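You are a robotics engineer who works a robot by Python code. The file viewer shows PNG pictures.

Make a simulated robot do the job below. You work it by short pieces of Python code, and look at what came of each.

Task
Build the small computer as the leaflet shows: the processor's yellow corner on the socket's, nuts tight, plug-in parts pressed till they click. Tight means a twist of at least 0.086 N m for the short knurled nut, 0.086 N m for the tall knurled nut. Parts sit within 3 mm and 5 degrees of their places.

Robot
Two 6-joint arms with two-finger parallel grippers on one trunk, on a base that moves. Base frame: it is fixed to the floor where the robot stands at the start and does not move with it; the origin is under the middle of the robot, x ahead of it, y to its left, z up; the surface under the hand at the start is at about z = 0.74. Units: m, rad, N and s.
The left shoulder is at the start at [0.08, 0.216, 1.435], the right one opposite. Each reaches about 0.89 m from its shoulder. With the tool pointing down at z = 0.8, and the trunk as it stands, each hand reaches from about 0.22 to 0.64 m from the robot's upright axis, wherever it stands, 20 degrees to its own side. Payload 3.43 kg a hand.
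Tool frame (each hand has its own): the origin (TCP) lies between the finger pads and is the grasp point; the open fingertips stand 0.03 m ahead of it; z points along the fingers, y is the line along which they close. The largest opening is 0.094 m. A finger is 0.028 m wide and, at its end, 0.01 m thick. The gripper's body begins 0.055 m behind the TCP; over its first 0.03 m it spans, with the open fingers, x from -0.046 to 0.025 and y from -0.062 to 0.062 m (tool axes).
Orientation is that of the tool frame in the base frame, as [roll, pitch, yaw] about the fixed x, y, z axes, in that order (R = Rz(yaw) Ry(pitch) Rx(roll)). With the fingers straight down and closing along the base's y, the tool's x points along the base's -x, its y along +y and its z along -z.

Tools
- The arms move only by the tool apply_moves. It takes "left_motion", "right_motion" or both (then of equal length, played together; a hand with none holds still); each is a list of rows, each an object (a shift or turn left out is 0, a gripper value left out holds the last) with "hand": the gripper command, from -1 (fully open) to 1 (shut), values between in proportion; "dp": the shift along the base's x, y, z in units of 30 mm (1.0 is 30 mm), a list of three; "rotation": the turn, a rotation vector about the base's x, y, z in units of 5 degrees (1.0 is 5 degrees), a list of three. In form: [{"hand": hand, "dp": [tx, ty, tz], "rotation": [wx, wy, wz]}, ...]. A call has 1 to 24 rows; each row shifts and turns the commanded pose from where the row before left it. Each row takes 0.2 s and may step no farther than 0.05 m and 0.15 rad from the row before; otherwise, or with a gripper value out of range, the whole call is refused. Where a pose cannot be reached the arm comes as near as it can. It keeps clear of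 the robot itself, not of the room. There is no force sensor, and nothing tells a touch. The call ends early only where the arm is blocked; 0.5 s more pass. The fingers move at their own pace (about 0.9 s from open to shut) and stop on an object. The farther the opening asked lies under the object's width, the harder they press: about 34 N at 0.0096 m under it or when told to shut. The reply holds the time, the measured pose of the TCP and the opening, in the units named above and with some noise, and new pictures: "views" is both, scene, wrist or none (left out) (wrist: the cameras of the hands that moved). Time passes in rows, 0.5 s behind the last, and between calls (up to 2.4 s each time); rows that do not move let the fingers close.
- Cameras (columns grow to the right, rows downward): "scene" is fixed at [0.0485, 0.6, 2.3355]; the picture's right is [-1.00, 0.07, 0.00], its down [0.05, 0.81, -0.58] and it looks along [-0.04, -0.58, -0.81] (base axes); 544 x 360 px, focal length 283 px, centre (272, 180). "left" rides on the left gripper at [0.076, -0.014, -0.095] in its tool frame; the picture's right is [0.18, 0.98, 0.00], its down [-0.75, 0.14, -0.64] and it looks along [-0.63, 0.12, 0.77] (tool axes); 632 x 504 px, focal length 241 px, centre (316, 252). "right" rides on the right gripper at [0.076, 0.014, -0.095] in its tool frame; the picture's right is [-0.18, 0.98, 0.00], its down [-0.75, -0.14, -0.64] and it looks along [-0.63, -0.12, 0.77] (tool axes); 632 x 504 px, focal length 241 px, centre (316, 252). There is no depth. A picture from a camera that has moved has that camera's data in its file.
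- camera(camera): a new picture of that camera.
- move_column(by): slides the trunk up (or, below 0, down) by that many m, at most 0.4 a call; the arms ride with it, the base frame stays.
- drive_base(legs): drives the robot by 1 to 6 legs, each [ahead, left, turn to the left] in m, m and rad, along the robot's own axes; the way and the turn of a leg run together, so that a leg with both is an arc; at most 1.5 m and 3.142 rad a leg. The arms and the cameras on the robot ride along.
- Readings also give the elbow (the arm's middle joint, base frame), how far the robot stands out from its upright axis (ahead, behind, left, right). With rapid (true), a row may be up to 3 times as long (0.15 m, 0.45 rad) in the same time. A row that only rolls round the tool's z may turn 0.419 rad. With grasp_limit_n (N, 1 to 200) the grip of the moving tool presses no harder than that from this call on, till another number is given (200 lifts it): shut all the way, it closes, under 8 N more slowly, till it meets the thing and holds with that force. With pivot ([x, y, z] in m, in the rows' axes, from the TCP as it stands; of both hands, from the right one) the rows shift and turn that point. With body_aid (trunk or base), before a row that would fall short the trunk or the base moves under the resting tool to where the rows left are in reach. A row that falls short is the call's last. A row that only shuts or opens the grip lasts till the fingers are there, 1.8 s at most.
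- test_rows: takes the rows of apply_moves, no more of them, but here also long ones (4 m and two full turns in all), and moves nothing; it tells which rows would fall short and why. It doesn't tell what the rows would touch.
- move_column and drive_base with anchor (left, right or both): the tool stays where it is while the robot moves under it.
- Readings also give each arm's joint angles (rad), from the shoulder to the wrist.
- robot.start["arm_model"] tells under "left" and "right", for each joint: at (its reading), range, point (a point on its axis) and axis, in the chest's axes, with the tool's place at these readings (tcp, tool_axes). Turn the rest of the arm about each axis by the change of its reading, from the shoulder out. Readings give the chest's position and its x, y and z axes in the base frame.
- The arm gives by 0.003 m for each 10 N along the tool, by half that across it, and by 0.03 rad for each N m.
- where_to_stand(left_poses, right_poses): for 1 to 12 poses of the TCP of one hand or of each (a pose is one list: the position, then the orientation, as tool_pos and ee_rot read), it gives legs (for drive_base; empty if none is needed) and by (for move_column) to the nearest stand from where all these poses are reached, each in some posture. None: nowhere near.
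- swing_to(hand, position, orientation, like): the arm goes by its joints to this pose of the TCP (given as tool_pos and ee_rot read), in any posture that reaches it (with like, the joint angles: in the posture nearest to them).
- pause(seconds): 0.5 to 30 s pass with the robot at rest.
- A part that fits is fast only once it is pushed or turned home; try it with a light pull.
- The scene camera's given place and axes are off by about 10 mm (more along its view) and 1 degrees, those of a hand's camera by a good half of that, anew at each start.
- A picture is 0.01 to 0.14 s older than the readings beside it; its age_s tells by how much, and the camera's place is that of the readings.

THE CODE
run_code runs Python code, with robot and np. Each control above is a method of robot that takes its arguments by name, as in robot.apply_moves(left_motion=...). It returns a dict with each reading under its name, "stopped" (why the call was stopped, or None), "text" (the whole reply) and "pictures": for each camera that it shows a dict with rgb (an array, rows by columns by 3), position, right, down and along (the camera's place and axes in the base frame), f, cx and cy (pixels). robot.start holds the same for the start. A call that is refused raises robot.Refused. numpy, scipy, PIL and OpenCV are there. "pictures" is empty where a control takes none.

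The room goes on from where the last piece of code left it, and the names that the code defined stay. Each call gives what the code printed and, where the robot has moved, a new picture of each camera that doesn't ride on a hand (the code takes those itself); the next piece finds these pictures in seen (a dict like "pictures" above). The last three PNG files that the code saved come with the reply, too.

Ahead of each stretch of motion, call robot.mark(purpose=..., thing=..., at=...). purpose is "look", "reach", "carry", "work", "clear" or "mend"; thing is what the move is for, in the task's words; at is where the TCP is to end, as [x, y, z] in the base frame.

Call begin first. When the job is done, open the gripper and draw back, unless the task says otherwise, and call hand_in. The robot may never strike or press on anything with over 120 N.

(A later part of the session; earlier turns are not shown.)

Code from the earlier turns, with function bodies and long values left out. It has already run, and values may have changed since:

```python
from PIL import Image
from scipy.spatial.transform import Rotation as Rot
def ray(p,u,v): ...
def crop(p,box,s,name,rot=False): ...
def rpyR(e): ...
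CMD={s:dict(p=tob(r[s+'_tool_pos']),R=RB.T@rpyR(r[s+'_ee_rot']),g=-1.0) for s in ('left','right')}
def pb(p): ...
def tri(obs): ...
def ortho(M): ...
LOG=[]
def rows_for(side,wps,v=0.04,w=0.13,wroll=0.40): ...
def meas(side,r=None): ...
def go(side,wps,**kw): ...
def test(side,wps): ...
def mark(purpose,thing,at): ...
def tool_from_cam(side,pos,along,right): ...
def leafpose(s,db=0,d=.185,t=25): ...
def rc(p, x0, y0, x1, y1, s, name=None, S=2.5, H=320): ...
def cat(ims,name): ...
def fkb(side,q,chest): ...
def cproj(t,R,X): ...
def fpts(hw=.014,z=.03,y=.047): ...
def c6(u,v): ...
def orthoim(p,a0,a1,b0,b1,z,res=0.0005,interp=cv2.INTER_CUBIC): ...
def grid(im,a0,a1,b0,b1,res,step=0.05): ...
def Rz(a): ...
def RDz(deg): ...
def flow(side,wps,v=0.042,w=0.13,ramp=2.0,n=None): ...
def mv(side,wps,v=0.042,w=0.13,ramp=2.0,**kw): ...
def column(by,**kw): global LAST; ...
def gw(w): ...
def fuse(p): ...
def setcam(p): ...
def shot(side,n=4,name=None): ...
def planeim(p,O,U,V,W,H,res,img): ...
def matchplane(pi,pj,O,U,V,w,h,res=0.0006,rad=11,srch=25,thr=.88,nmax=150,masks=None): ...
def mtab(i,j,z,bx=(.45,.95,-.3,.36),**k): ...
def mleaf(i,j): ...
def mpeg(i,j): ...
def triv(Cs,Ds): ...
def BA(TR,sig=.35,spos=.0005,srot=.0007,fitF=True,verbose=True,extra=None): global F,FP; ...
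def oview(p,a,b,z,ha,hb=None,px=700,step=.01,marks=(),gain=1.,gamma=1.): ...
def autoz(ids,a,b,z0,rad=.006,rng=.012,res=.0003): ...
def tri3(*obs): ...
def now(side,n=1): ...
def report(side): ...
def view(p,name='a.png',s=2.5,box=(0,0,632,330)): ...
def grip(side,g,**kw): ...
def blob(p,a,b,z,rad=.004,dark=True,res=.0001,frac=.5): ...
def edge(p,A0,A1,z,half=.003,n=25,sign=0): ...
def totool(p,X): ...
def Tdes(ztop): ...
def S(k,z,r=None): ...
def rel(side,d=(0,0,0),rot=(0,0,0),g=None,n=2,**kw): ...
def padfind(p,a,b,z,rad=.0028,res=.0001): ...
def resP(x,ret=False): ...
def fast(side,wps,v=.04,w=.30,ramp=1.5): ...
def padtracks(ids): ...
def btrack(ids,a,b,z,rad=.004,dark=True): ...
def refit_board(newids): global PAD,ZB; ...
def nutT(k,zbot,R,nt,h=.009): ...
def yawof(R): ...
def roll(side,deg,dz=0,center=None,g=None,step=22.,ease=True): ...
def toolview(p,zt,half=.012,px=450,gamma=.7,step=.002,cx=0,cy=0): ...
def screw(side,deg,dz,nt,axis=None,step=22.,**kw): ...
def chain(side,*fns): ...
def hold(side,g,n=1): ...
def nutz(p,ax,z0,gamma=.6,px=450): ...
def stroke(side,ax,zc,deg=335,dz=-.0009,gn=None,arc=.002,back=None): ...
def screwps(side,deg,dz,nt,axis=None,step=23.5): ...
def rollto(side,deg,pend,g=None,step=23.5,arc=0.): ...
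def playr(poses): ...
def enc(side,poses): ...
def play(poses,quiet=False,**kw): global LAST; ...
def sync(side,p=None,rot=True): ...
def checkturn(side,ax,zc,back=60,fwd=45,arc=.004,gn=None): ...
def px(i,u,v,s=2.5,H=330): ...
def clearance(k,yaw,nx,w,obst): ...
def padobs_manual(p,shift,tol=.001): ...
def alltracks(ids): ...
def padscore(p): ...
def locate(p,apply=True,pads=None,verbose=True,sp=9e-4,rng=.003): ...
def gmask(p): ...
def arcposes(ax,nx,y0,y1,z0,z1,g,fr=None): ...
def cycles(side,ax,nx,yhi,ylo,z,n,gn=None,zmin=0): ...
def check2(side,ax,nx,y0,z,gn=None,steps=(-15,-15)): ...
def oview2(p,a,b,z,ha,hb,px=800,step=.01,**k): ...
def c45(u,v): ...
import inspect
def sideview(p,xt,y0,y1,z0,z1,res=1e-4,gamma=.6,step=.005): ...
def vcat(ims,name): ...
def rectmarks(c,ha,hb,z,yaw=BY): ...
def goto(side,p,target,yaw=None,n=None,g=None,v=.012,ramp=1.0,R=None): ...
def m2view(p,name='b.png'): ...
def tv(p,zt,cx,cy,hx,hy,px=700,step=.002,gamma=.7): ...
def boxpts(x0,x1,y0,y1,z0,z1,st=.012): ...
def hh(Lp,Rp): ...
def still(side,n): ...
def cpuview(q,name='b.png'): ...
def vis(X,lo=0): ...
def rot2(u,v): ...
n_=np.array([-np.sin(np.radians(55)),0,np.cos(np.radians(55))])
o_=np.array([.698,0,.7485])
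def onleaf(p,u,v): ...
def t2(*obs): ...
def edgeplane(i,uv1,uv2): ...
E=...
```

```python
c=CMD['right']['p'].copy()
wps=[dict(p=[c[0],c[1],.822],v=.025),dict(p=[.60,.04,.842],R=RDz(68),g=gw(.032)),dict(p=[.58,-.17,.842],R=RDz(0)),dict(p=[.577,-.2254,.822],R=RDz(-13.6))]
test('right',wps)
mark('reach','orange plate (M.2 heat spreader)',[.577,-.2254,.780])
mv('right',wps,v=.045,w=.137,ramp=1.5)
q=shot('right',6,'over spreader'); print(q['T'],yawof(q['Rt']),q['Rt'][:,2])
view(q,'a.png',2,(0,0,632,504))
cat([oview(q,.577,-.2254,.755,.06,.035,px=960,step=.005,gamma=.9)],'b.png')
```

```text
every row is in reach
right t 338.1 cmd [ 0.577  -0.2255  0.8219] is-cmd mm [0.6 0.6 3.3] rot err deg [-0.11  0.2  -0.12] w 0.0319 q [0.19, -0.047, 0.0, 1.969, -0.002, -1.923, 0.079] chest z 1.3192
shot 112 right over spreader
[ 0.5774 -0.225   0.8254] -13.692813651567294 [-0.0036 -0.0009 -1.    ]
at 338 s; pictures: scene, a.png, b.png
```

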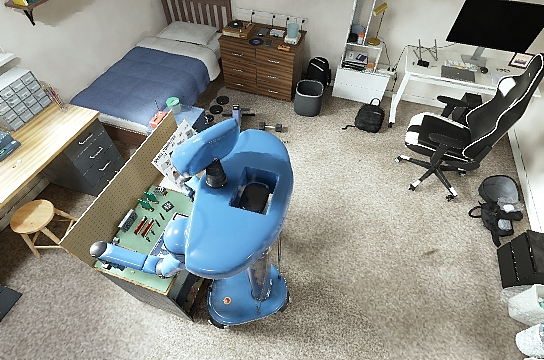

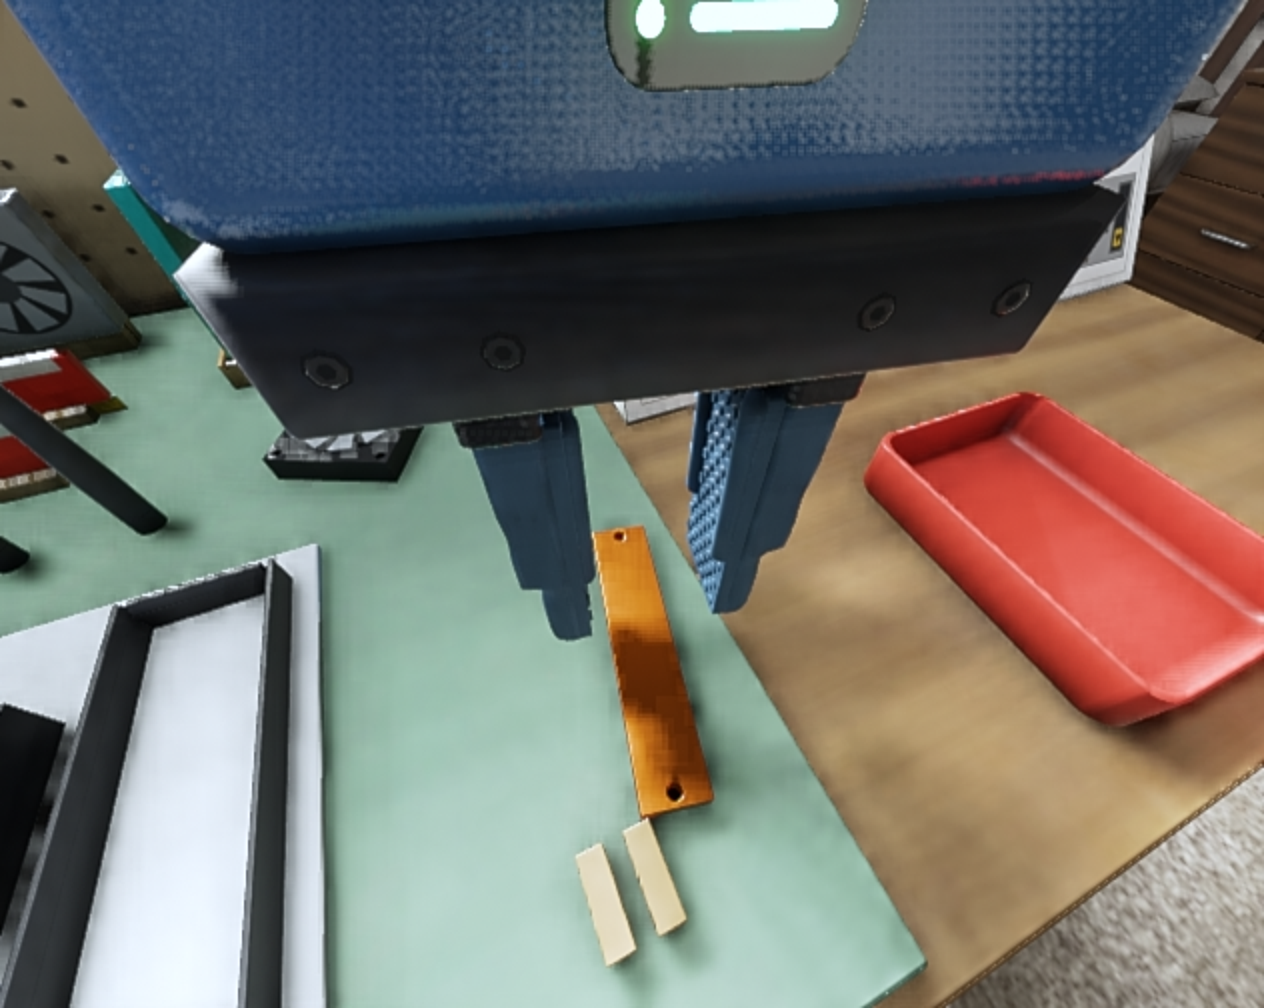

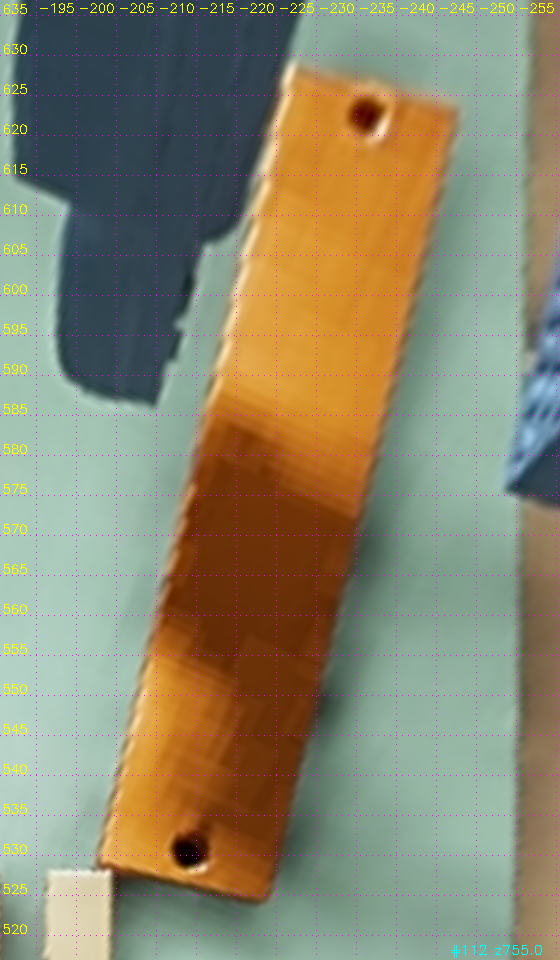

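```python
goto('right',q,[.5765,-.2253,.7808],-13.67,g=gw(.028),v=.018,ramp=1.5)
T,R=now('right'); print(T)
if abs(T[2]-.7805)<.0016 and np.linalg.norm(T[:2]-[.5765,-.2253])<.002:
    grip('right',gw(.015))
q=shot('right',6,'spreader gripped'); print(q['T'],yawof(q['Rt']),q['Rt'][:,2],q['w'])
cat([oview(q,.577,-.2254,.755,.06,.035,px=960,step=.005,gamma=.9),tv(q,q['T'][2]-.755,0,0,.06,.02,px=960,step=.005)],'b.png')
```

```text
right t 339.4 cmd [ 0.5762 -0.2259  0.7772] is-cmd mm [-1.1  0.1  2.2] rot err deg [-0.13  0.46 -0.05] w 0.0281 q [0.192, -0.075, 0.0, 1.852, -0.002, -1.78, 0.075] chest z 1.3192
[ 0.575  -0.2257  0.7794]
right t 340.2 cmd [ 0.5762 -0.2259  0.7772] is-cmd mm [-1.   0.1  2.1] rot err deg [-0.13  0.46 -0.05] w 0.0211 q [0.192, -0.075, 0.0, 1.852, -0.002, -1.78, 0.075] chest z 1.3192
shot 113 right spreader gripped
[ 0.5753 -0.2258  0.7791] -13.631774173074533 [-0.0043 -0.0021 -1.    ] 0.0211
at 340 s; pictures: scene, b.png
```

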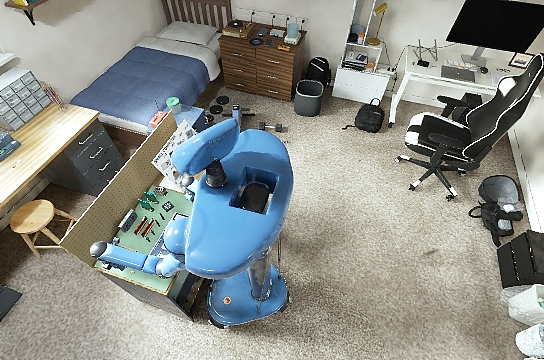

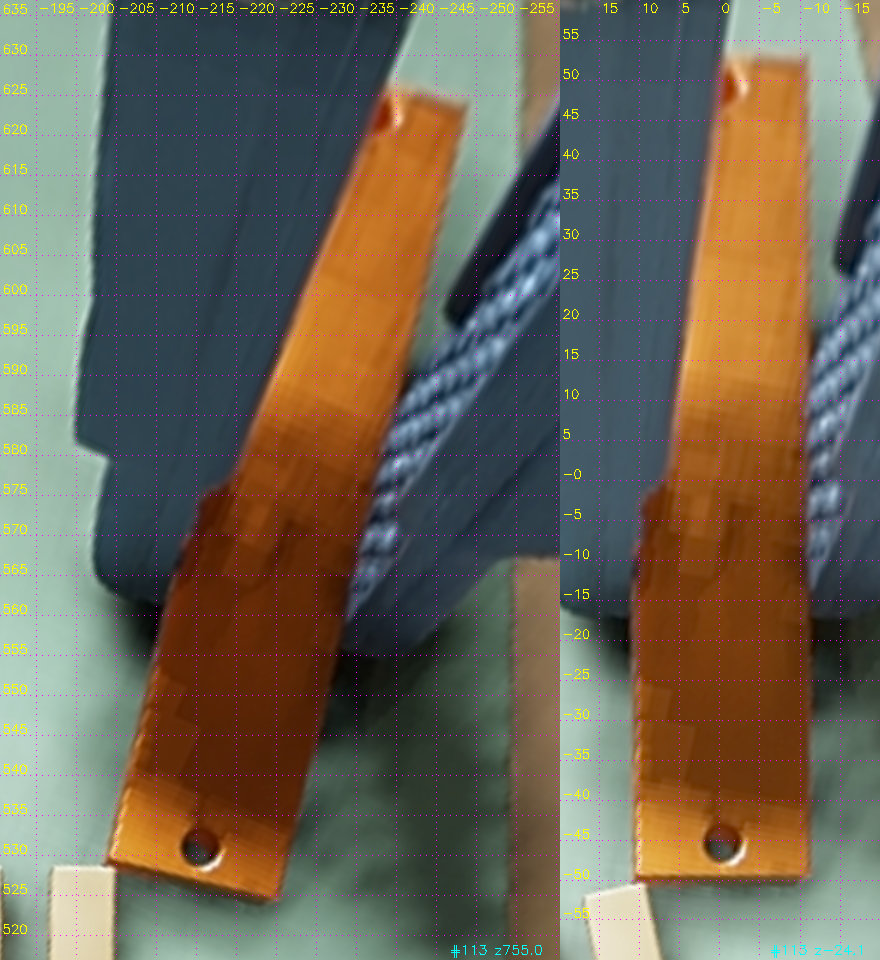

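```python
vcat([ (lambda ims:(cat(ims,'t.png'),Image.open('t.png').copy())[1])([oview(LOG[i],.5557,.069,z,.008,.008,px=230,step=.002,gamma=.7) for i in ids]) for z,ids in ((.775,(102,104,74,50,40,59)),)]+
     [ (lambda ims:(cat(ims,'t.png'),Image.open('t.png').copy())[1])([oview(LOG[i],.5576,.163,z,.008,.008,px=230,step=.002,gamma=.7) for i in ids]) for z,ids in ((.775,(40,50,47,104,59,99)),)],'a.png')
for i in (102,104,74,50,40,59,47,99): print(i,LOG[i]['position'])
```

```text
102 [0.5693 0.0408 0.8894]
104 [0.591 0.046 0.913]
74 [0.6759 0.0915 0.8922]
50 [0.5817 0.1927 0.8871]
40 [0.5793 0.1681 0.8999]
59 [0.4219 0.0467 0.8947]
47 [0.5809 0.1914 0.8909]
99 [0.5691 0.041  0.8824]
at 340 s; pictures: t.png, a.png
```

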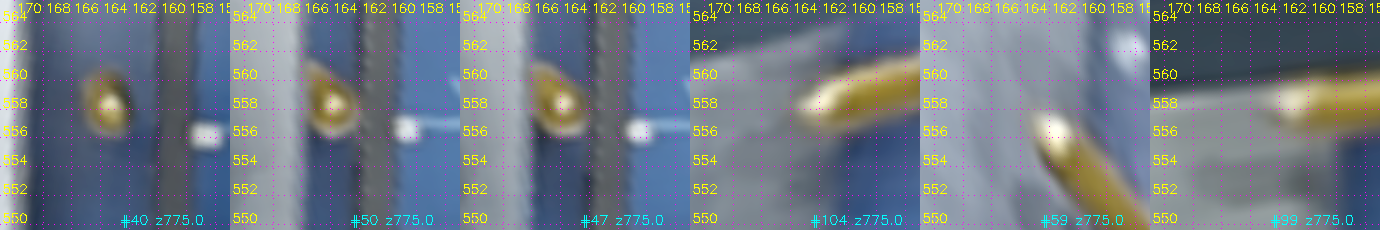

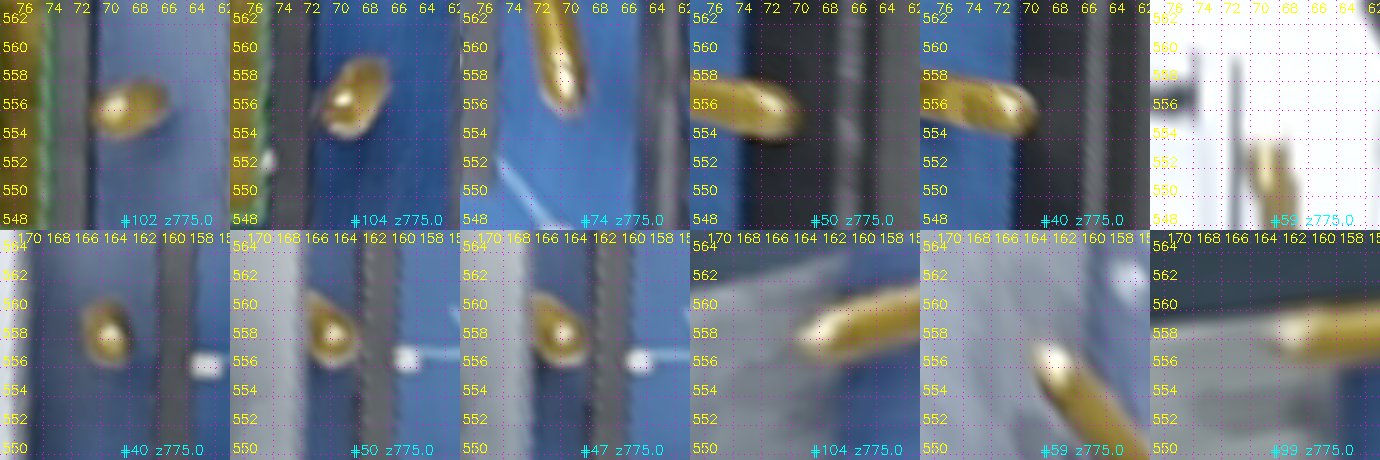

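```python
PINS=np.array([[.5557,.0691],[.5577,.1634]])
sync('right',q); c=CMD['right']['p'].copy()
wps=[dict(p=[c[0],c[1],.802],v=.02),dict(p=[.572,-.16,.836],R=RDz(8)),dict(p=[.56,.05,.838],R=RDz(72)),dict(p=[.5564,.1135,.823],R=RDz(88.85))]
test('right',wps)
mark('carry','orange plate (M.2 heat spreader)',[.5564,.1145,.7985])
mv('right',wps,v=.04,w=.137,ramp=1.8)
q=shot('right',6,'spreader over pins'); locate(q); print(q['T'],yawof(q['Rt']),q['Rt'][:,2],q['w'])
view(q,'a.png',2,(0,0,632,504))
cat([tv(q,.0241,.043,0,.013,.013,px=520),tv(q,.0241,-.045,0,.013,.013,px=520)],'b.png')
```

```text
every row is in reach
right t 343.8 cmd [0.5565 0.1134 0.8229] is-cmd mm [-0.1  0.9 -0. ] rot err deg [0.51 0.28 0.02] w 0.0211 q [-0.721, 0.185, 0.0, 1.682, 0.01, -1.864, -0.798] chest z 1.3192
shot 114 right spreader over pins
locate 114 20 pads; med px 0.09 shift mm [ 0.16 -0.27  0.25] deg [-0.01 -0.    0.  ]
[0.5564 0.1135 0.823 ] 88.87387540612033 [-0.0046  0.0089 -0.9999] 0.0211
at 344 s; pictures: scene, a.png, b.png
```

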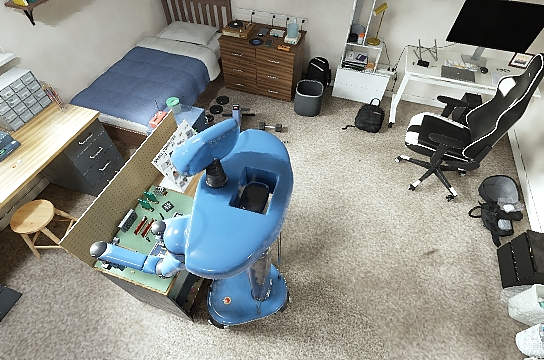

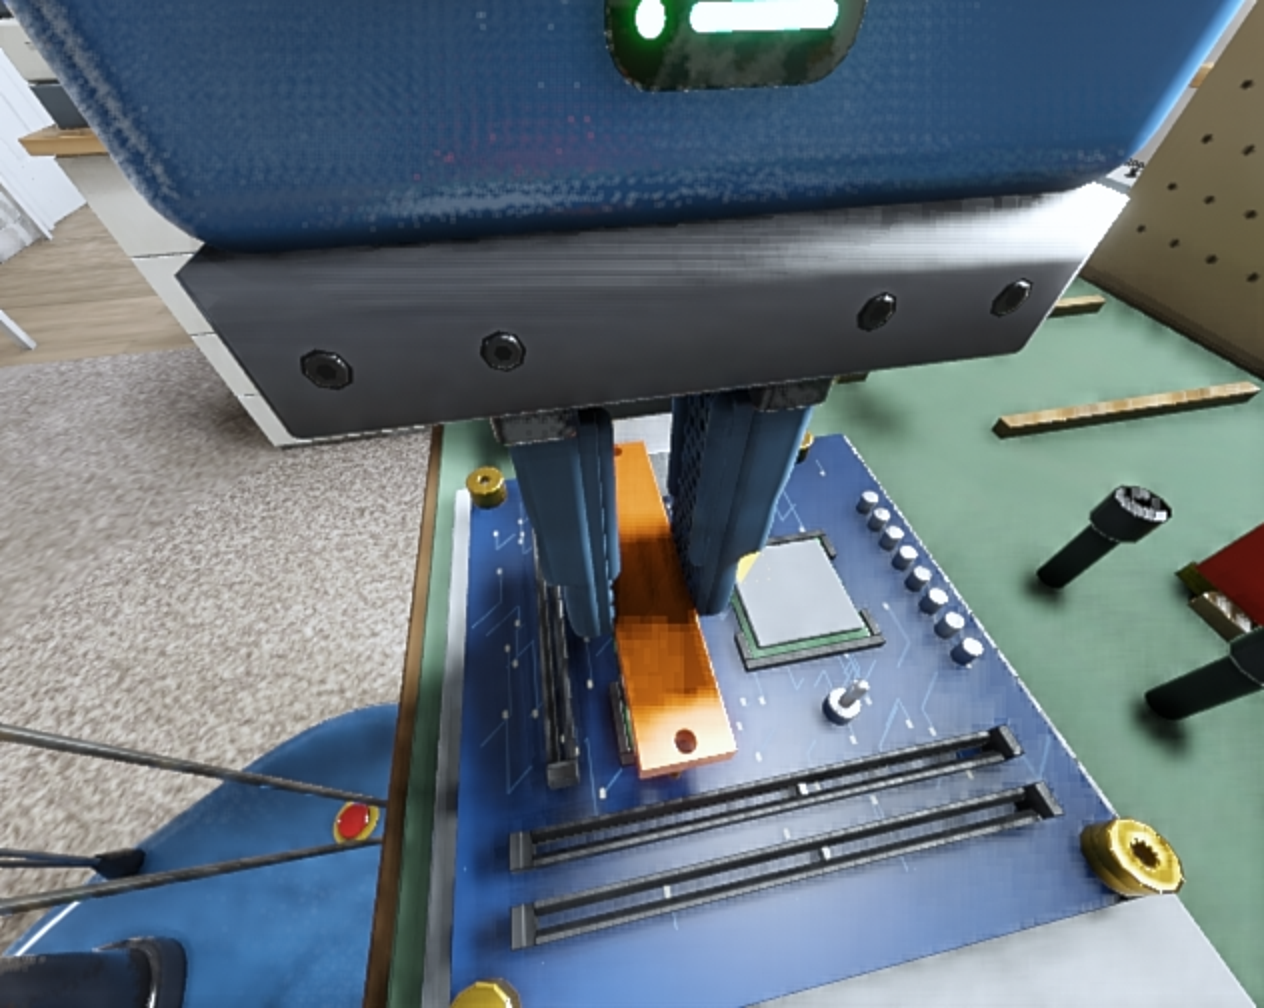

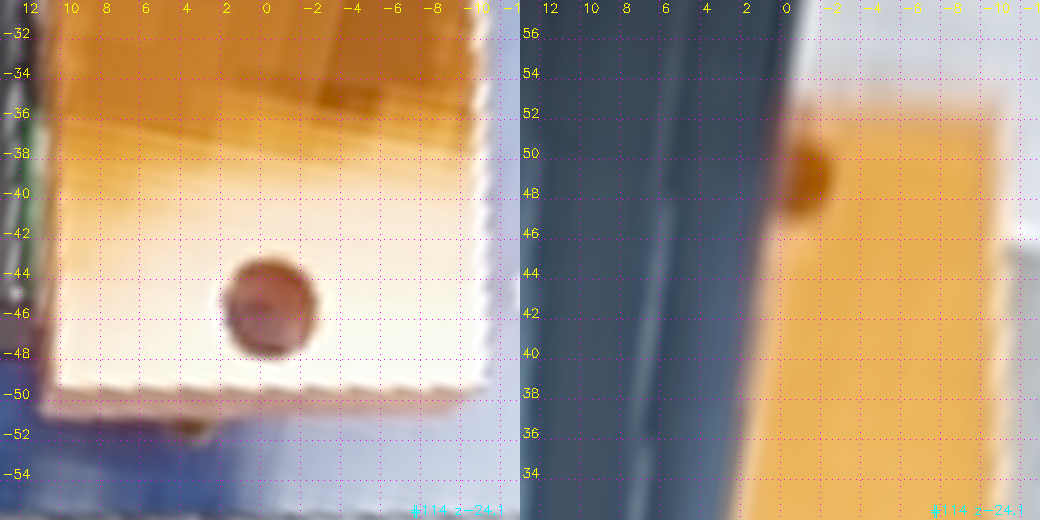

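```python
def holes(q,H): return [q['T']+q['Rt']@np.array(h) for h in H]
SPH=[(.04545,-.0005,.0309),(-.049,-.0003,.0309)]
goto('right',q,[.5563,.1144,.8070],88.8)
q=shot('right',6,'spreader just above'); locate(q); print(q['T'],yawof(q['Rt']),q['Rt'][:,2],q['w'])
for h,pn in zip(holes(q,SPH),PINS): print('hole-pin',((h[:2]-pn)*1e3).round(2),h[2])
cat([tv(q,.0241,.043,0,.013,.013,px=520),tv(q,.0241,-.045,0,.013,.013,px=520)],'b.png')
```

```text
right t 344.9 cmd [0.5565 0.1144 0.807 ] is-cmd mm [ 1.1 -0.5 -1.3] rot err deg [ 0.66 -0.05  0.08] w 0.0211 q [-0.724, 0.178, 0.0, 1.639, -0.002, -1.81, -0.796] chest z 1.3192
shot 115 right spreader just above
locate 115 19 pads; med px 0.09 shift mm [0.08 0.34 0.62] deg [ 0.   -0.02  0.01]
[0.5571 0.1138 0.8064] 88.83855916511332 [ 0.0056  0.0027 -1.    ] 0.0211
hole-pin [ 1.19 -0.72] 0.7754010247185422
hole-pin [ 0.9  -0.58] 0.7756681064734504
at 345 s; pictures: scene, b.png
```

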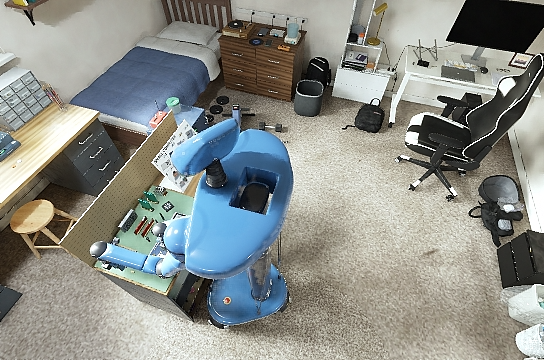

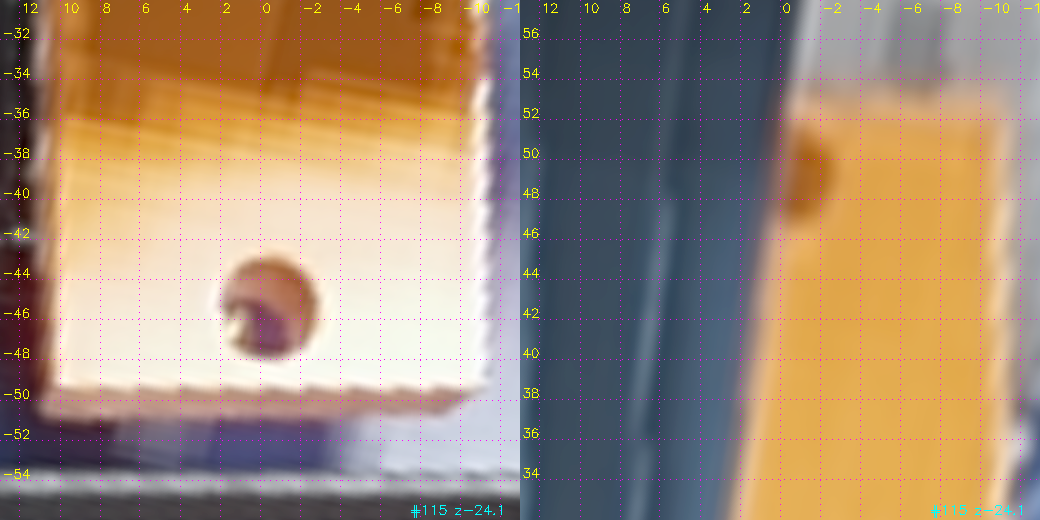

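```python
c=CMD['right']; p1=c['p']+[-.0009,.0006,-.0003]
go('right',[dict(p=p1,n=1),dict(p=p1+[0,0,-.0039],n=2)])
q=shot('right',6,'spreader on pins'); locate(q); print(q['T'],yawof(q['Rt']),q['Rt'][:,2],q['w'])
for h,pn in zip(holes(q,SPH),PINS): print('hole-pin',((h[:2]-pn)*1e3).round(2),h[2])
cat([tv(q,.0241,.043,0,.013,.013,px=520),tv(q,.0241,-.045,0,.013,.013,px=520)],'b.png')
```

```text
right t 345.9 cmd [0.5556 0.115  0.8028] is-cmd mm [ 0.9 -0.1 -0.3] rot err deg [ 0.66 -0.05  0.09] w 0.0211 q [-0.728, 0.176, 0.0, 1.63, -0.002, -1.799, -0.792] chest z 1.3192
shot 116 right spreader on pins
locate 116 20 pads; med px 0.09 shift mm [-0.12  0.01  0.47] deg [-0.01 -0.01 -0.01]
[0.556  0.1148 0.803 ] 88.84542548395383 [ 0.0056  0.003  -1.    ] 0.0211
hole-pin [0.02 0.38] 0.7719575363566045
hole-pin [-0.28  0.52] 0.7722466553508556
at 346 s; pictures: scene, b.png
```

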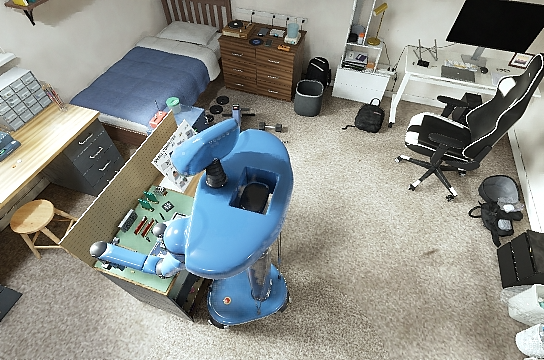

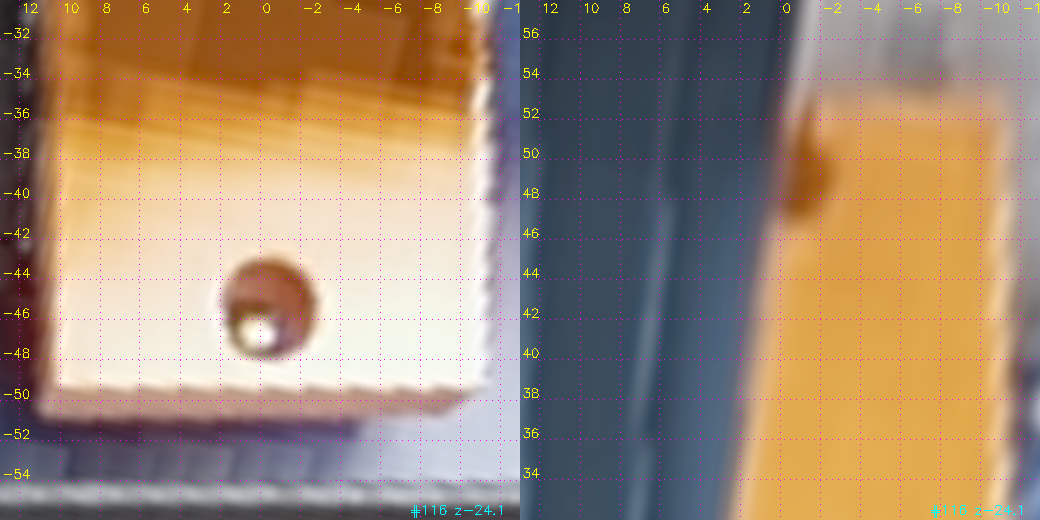

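```python
mark('work','orange plate: press home, light pull',[.5563,.1145,.7985])
c=CMD['right']; p1=c['p']+[.0,-.0003,0]
go('right',[dict(p=[p1[0],p1[1],.798],n=2,g=gw(.011)),dict(p=[p1[0],p1[1],.7905],n=3)])
q=shot('right',4,'spreader pressed'); locate(q); print(q['T'],q['Rt'][:,2],q['w'])
go('right',[dict(p=[p1[0],p1[1],.8008],n=3)])
q2=shot('right',4,'spreader pulled'); locate(q2); print(q2['T'],q2['Rt'][:,2],q2['w'])
vcat([(cat([tv(l,.0241,.043,0,.013,.013,px=420),tv(l,.0241,-.045,0,.013,.013,px=420)],'t.png'),Image.open('t.png').copy())[1] for l in (q,q2)],'b.png')
```

```text
right t 347.0 cmd [0.5557 0.1147 0.7905] is-cmd mm [ 1.1 -0.3  8.6] rot err deg [ 0.3  -0.34  0.12] w 0.0207 q [-0.731, 0.182, 0.0, 1.607, -0.009, -1.785, -0.792] chest z 1.3203
shot 117 right spreader pressed
locate 117 19 pads; med px 0.11 shift mm [-0.33  0.11  0.23] deg [-0.01 -0.01 -0.  ]
[0.556  0.1149 0.799 ] [ 0.0101 -0.004  -0.9999] 0.0207
right t 347.8 cmd [0.5557 0.1147 0.8007] is-cmd mm [ 1.5  0.4 -0.6] rot err deg [ 0.25 -0.14  0.05] w 0.0207 q [-0.731, 0.178, 0.0, 1.618, -0.009, -1.792, -0.791] chest z 1.3209
shot 118 right spreader pulled
locate 118 19 pads; med px 0.12 shift mm [-0.51  0.22 -0.44] deg [-0.01 -0.03  0.04]
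[0.5561 0.115  0.799 ] [ 0.0071 -0.0048 -1.    ] 0.0207
at 348 s; pictures: scene, t.png, b.png
```

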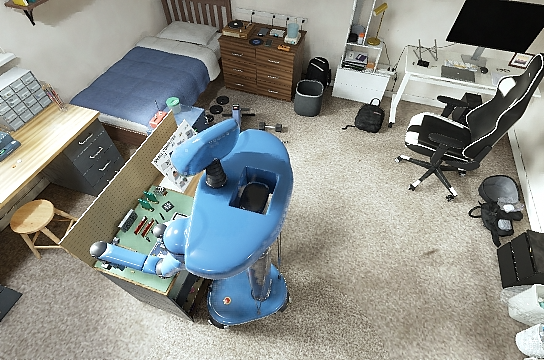

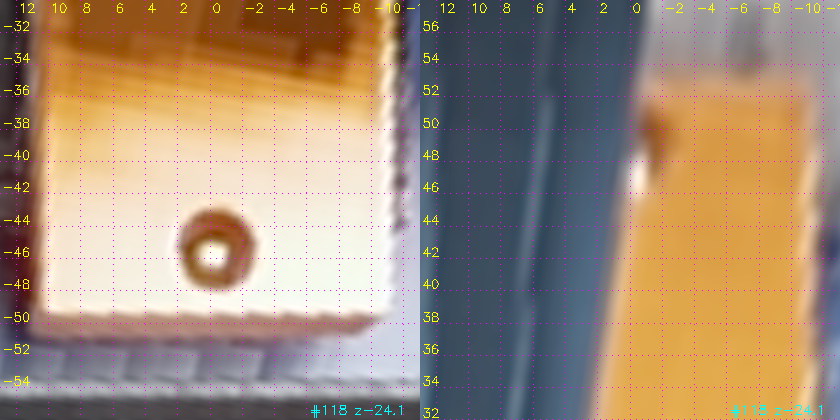

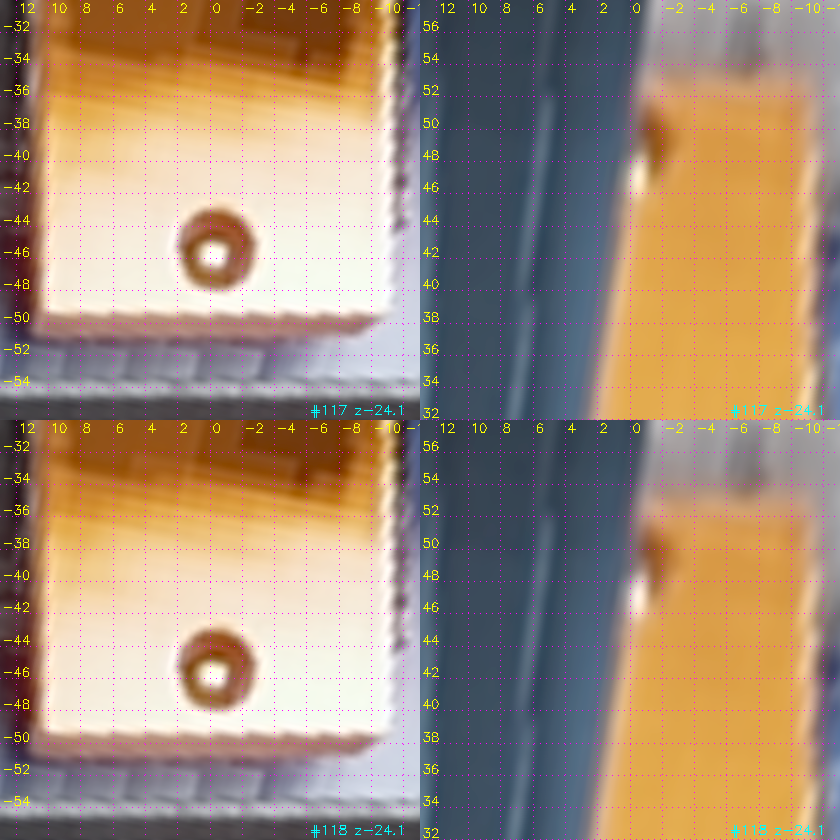

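```python
rel('right',(0,0,2.1),n=1)
q2=shot('right',4,'spreader pulled'); locate(q2); print(q2['T'],q2['Rt'][:,2],q2['w'])
vcat([(cat([tv(l,.0241,.043,0,.013,.013,px=420),tv(l,.0241,-.045,0,.013,.013,px=420)],'t.png'),Image.open('t.png').copy())[1] for l in (q,q2)],'b.png')
import os; os.remove('t.png')
def hcat(ims):
    W=sum(i.width for i in ims);H=max(i.height for i in ims);o=Image.new('RGB',(W,H));x=0
    for i in ims:o.paste(i,(x,0));x+=i.width
    return o
```

```text
right t 348.3 cmd [0.5557 0.1147 0.8028] is-cmd mm [0.5 0.6 0.5] rot err deg [ 0.11 -0.28  0.11] w 0.0207 q [-0.735, 0.182, 0.0, 1.623, -0.012, -1.803, -0.789] chest z 1.3203
shot 119 right spreader pulled
locate 119 20 pads; med px 0.07 shift mm [-0.12 -0.02  0.55] deg [ 0.   -0.   -0.02]
[0.556  0.1155 0.803 ] [ 0.0095 -0.0068 -0.9999] 0.0207
at 348 s; pictures: scene, b.png
```

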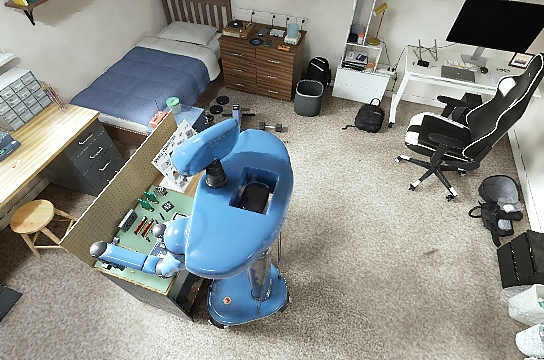

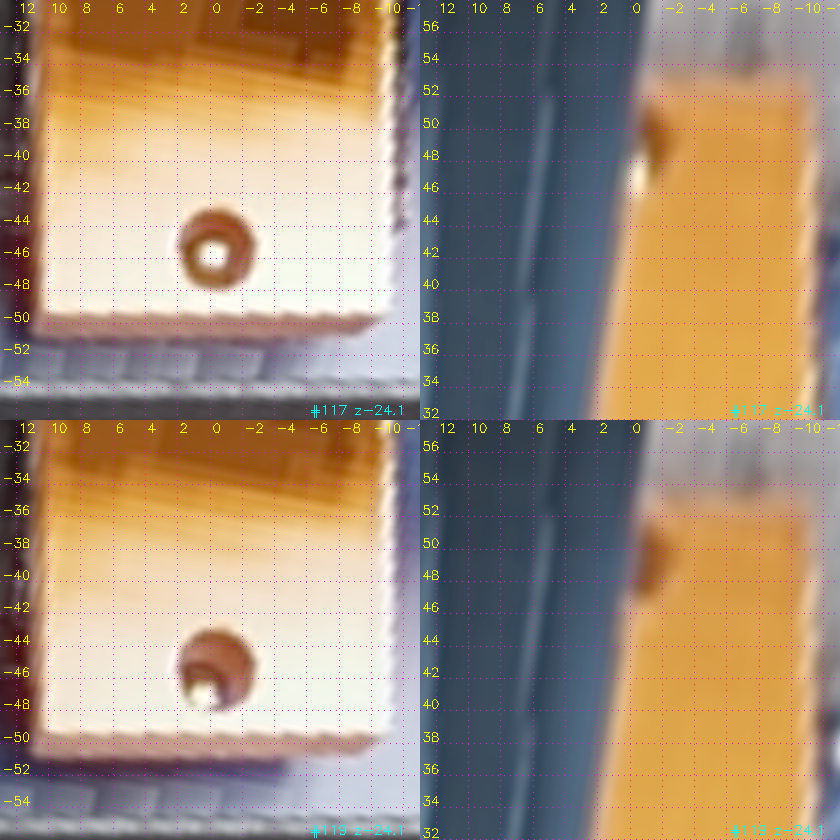

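```python
c=CMD['right']['p'].copy()
go('right',[dict(p=[c[0],c[1]-.0003,.8068],n=1),dict(p=[c[0]+.0003,c[1]-.0009,.8068],n=1),dict(p=[c[0]+.0003,c[1]-.0009,.8008],n=2)])
def lz(side,name='',n=3):
    q=shot(side,n,name); locate(q,verbose=False); print('   located',(q['T']*1e3).round(2),'cmd',(CMD[side]['p']*1e3).round(1),'dz %.1f'%((q['T'][2]-CMD[side]['p'][2])*1e3),'tilt',q['Rt'][:2,2].round(4),'yaw %.2f'%yawof(q['Rt']),'w',q['w']); return q
q=lz('right')
for h,pn in zip(holes(q,SPH),PINS): print('hole-pin',((h[:2]-pn)*1e3).round(2),h[2])
rel('right',(0,0,-2.1),n=1,quiet=True); q=lz('right')
rel('right',(0,0,-2.1),n=1,quiet=True); q=lz('right')
```

```text
right t 349.4 cmd [0.556  0.1139 0.8007] is-cmd mm [0.4 0.8 1. ] rot err deg [ 0.29 -0.28  0.02] w 0.0207 q [-0.73, 0.178, 0.0, 1.625, -0.009, -1.798, -0.792] chest z 1.3201
shot 120 right 
   located [556.09 114.43 801.82] cmd [556.  113.9 800.7] dz 1.1 tilt [ 0.0091 -0.0033] yaw 88.83 w 0.0207
hole-pin [ 0.24 -0.22] 0.7710637621145211
hole-pin [-0.03 -0.09] 0.7707720403893197
shot 121 right 
   located [556.26 114.49 799.79] cmd [556.  113.9 798.6] dz 1.2 tilt [ 0.0086 -0.0054] yaw 88.82 w 0.0207
shot 122 right 
   located [556.09 114.95 798.98] cmd [556.  113.9 796.5] dz 2.5 tilt [ 0.0076 -0.004 ] yaw 88.82 w 0.0207
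at 350 s; pictures: scene
```

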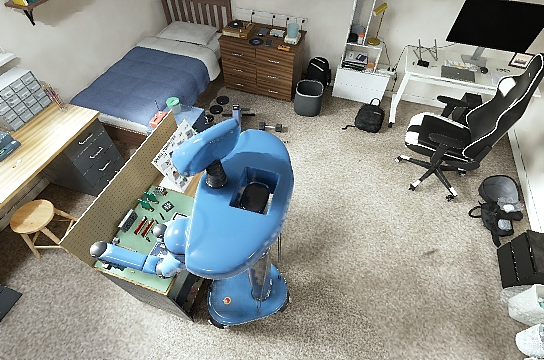

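```python
c=CMD['right']['p'].copy()
go('right',[dict(p=[c[0],c[1]+.0006,.789],n=3)],quiet=True); q=lz('right')
go('right',[dict(p=[c[0],c[1]+.0006,.8004],n=4)],quiet=True); q=lz('right',n=6)
```

```text
shot 123 right 
   located [556.09 114.96 798.96] cmd [556.1 114.6 789. ] dz 9.9 tilt [ 0.0078 -0.004 ] yaw 88.82 w 0.0207
shot 124 right 
   located [556.17 115.   798.96] cmd [556.1 114.6 800.4] dz -1.5 tilt [ 0.0049 -0.0051] yaw 88.89 w 0.0207
at 352 s; pictures: scene
```

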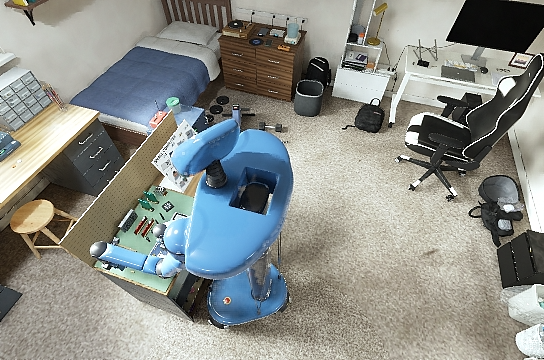

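```python
c=CMD['right']['p'].copy()
mark('clear','orange plate',[.556,.114,.83])
go('right',[dict(p=[c[0],c[1],.7980],n=1)],quiet=True)
grip('right',gw(.025),quiet=True)
wps=[dict(p=[c[0],c[1],.818],v=.02),dict(p=[.575,.05,.842],R=RDz(60)),dict(p=[.66,-.12,.865],R=RDz(-10),g=gw(.07)),dict(p=[.80,-.195,.875],R=RDz(-85))]
test('right',wps)
ps=flow('right',wps,v=.045,w=.137,ramp=1.5)
print(len(ps),hh(still('left',1),ps).min())
```

```text
every row is in reach
25 94.0
at 354 s; pictures: scene
```

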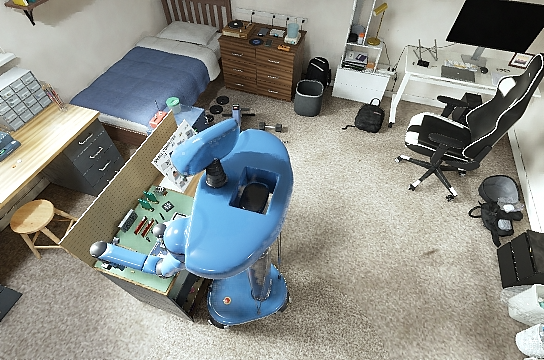

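```python
wps=[dict(p=[c[0],c[1],.818],v=.02),dict(p=[.575,.05,.842],R=RDz(60)),dict(p=[.66,-.14,.865],R=RDz(-10),g=gw(.07)),dict(p=[.80,-.203,.880],R=RDz(-85))]
mark('reach','heat sink',[.846,-.217,.795])
mv('right',wps,v=.045,w=.137,ramp=1.5)
q=shot('right',6,'before heat sink'); print(q['T'],yawof(q['Rt']),q['Rt'][:,2],q['w'])
view(q,'a.png',2,(0,0,632,504))
cat([oview(q,.846,-.228,.752,.06,.045,px=840,step=.005,gamma=.8),oview(q,.846,-.228,.778,.06,.045,px=840,step=.005,gamma=.8)],'b.png')
```

```text
right t 359.3 cmd [ 0.8    -0.203   0.8799] is-cmd mm [2.1 1.4 0.2] rot err deg [-0.39  0.25 -0.07] w 0.0695 q [0.08, 0.599, 0.0, 1.227, -0.007, -1.829, 1.433] chest z 1.3192
shot 125 right before heat sink
[ 0.802  -0.2019  0.8801] -85.06386575069895 [-0.0048 -0.0062 -1.    ] 0.0695
at 359 s; pictures: scene, a.png, b.png
```

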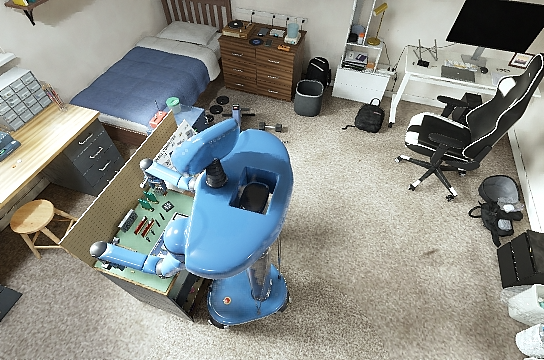

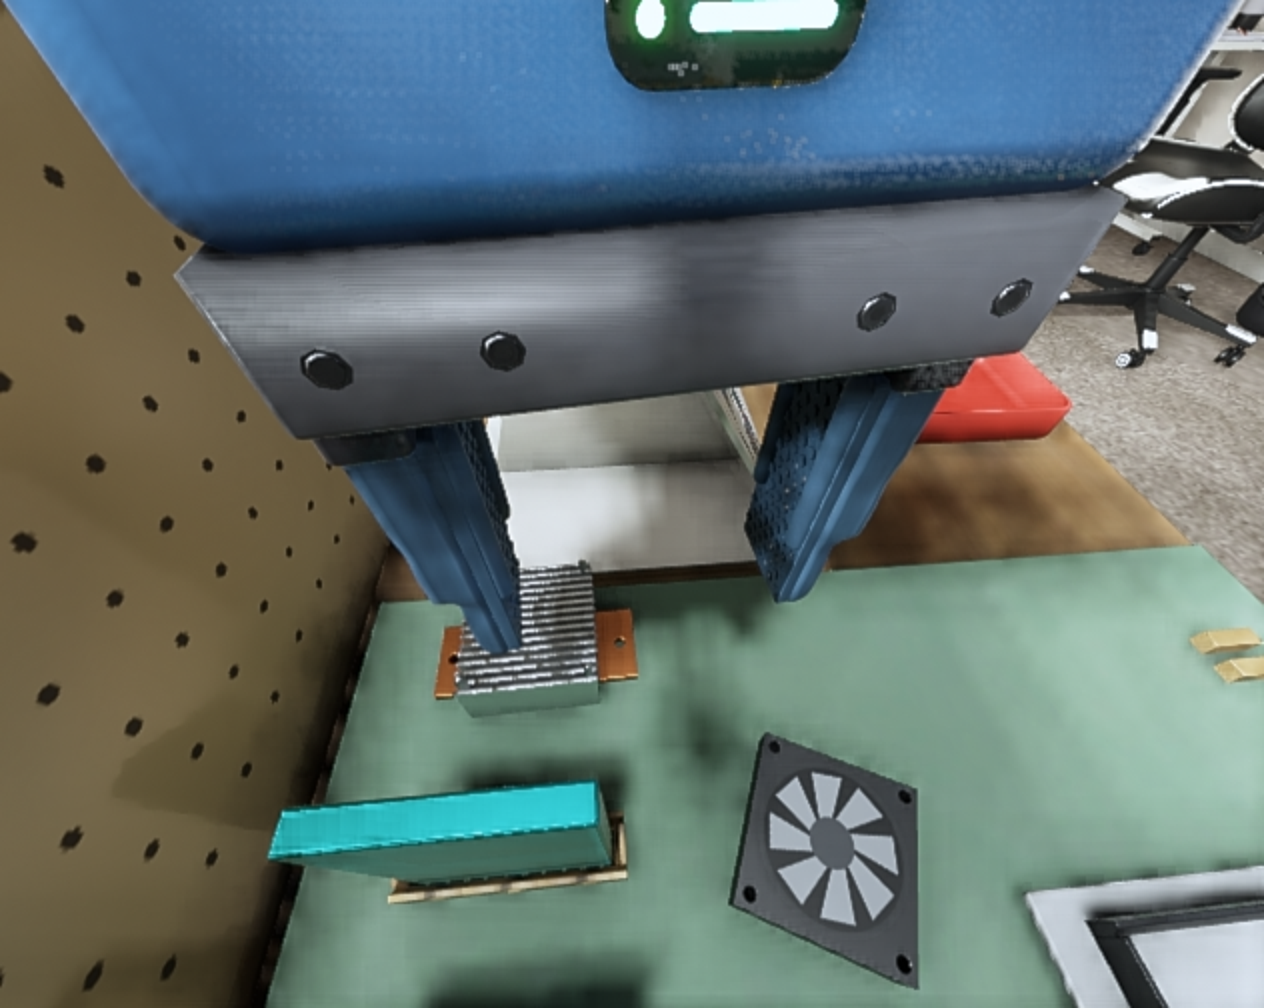

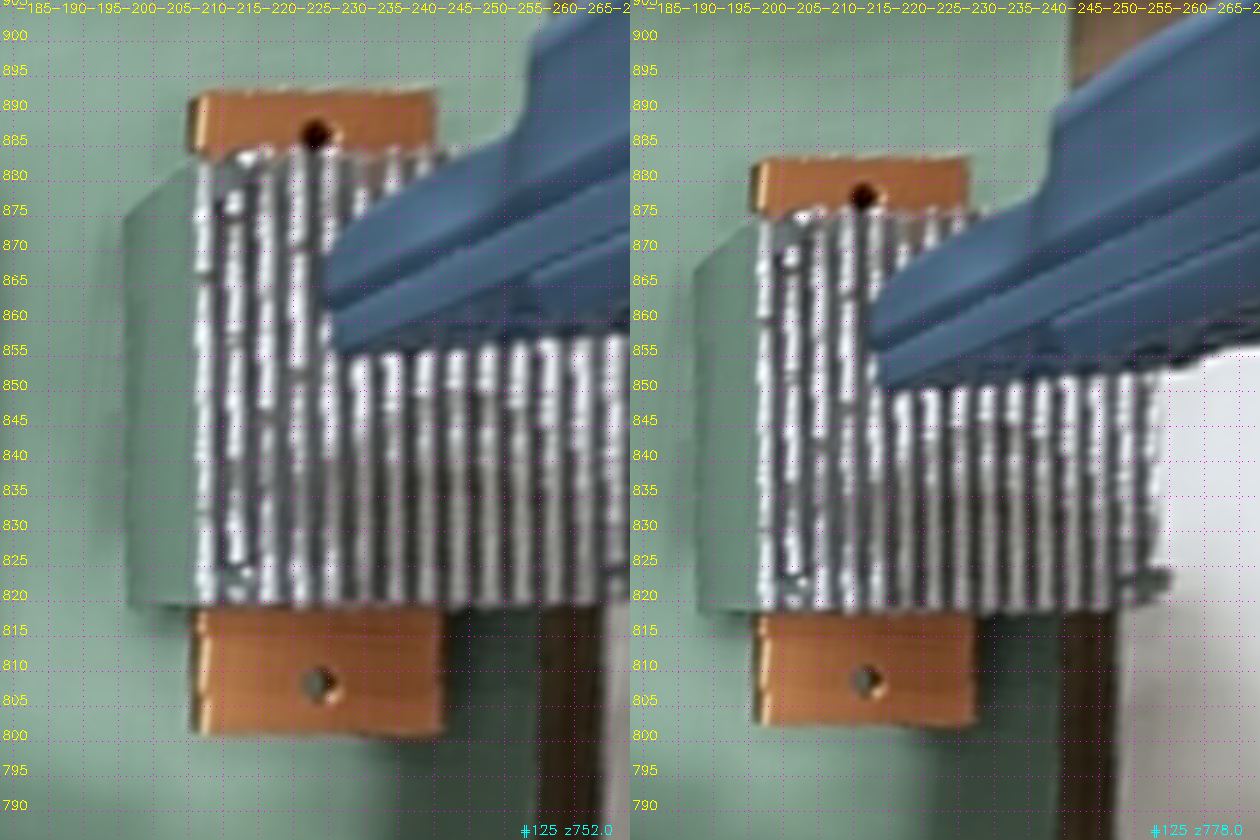

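```python
def Rx(d): return Rot.from_rotvec([np.radians(d),0,0]).as_matrix()
def Ry(d): return Rot.from_rotvec([0,np.radians(d),0]).as_matrix()
RH=Rx(-5)@RDz(-89.7)
sync('right',q)
wps=[dict(p=[.84,-.209,.850],R=RH),dict(p=[.8474,-.2135,.826],v=.02)]
test('right',wps+[dict(p=[.8474,-.216,.7955])])
mv('right',wps,v=.025,ramp=1.5)
q=shot('right',6,'over heat sink'); print(q['T'],yawof(q['Rt']),q['Rt'][:,2],q['w'])
view(q,'a.png',2,(0,0,632,504))
cat([oview(q,.846,-.228,.752,.06,.045,px=840,step=.005,gamma=.8),oview(q,.846,-.228,.7805,.06,.045,px=840,step=.005,gamma=.8)],'b.png')
s=robot.camera(camera='scene')['pictures']['scene']; crop(s,(120,130,220,230),9,'c.png')
```

```text
every row is in reach
right t 360.8 cmd [ 0.8473 -0.2136  0.8261] is-cmd mm [-1.3 -1.2 -0.5] rot err deg [ 0.18 -0.19 -0.09] w 0.0695 q [0.072, 0.773, 0.0, 0.737, -0.084, -1.503, 1.531] chest z 1.3192
shot 126 right over heat sink
[ 0.8461 -0.2147  0.8256] -89.80622841990115 [ 0.003  -0.0841 -0.9965] 0.0695
at 361 s; pictures: scene, a.png, b.png, c.png
```

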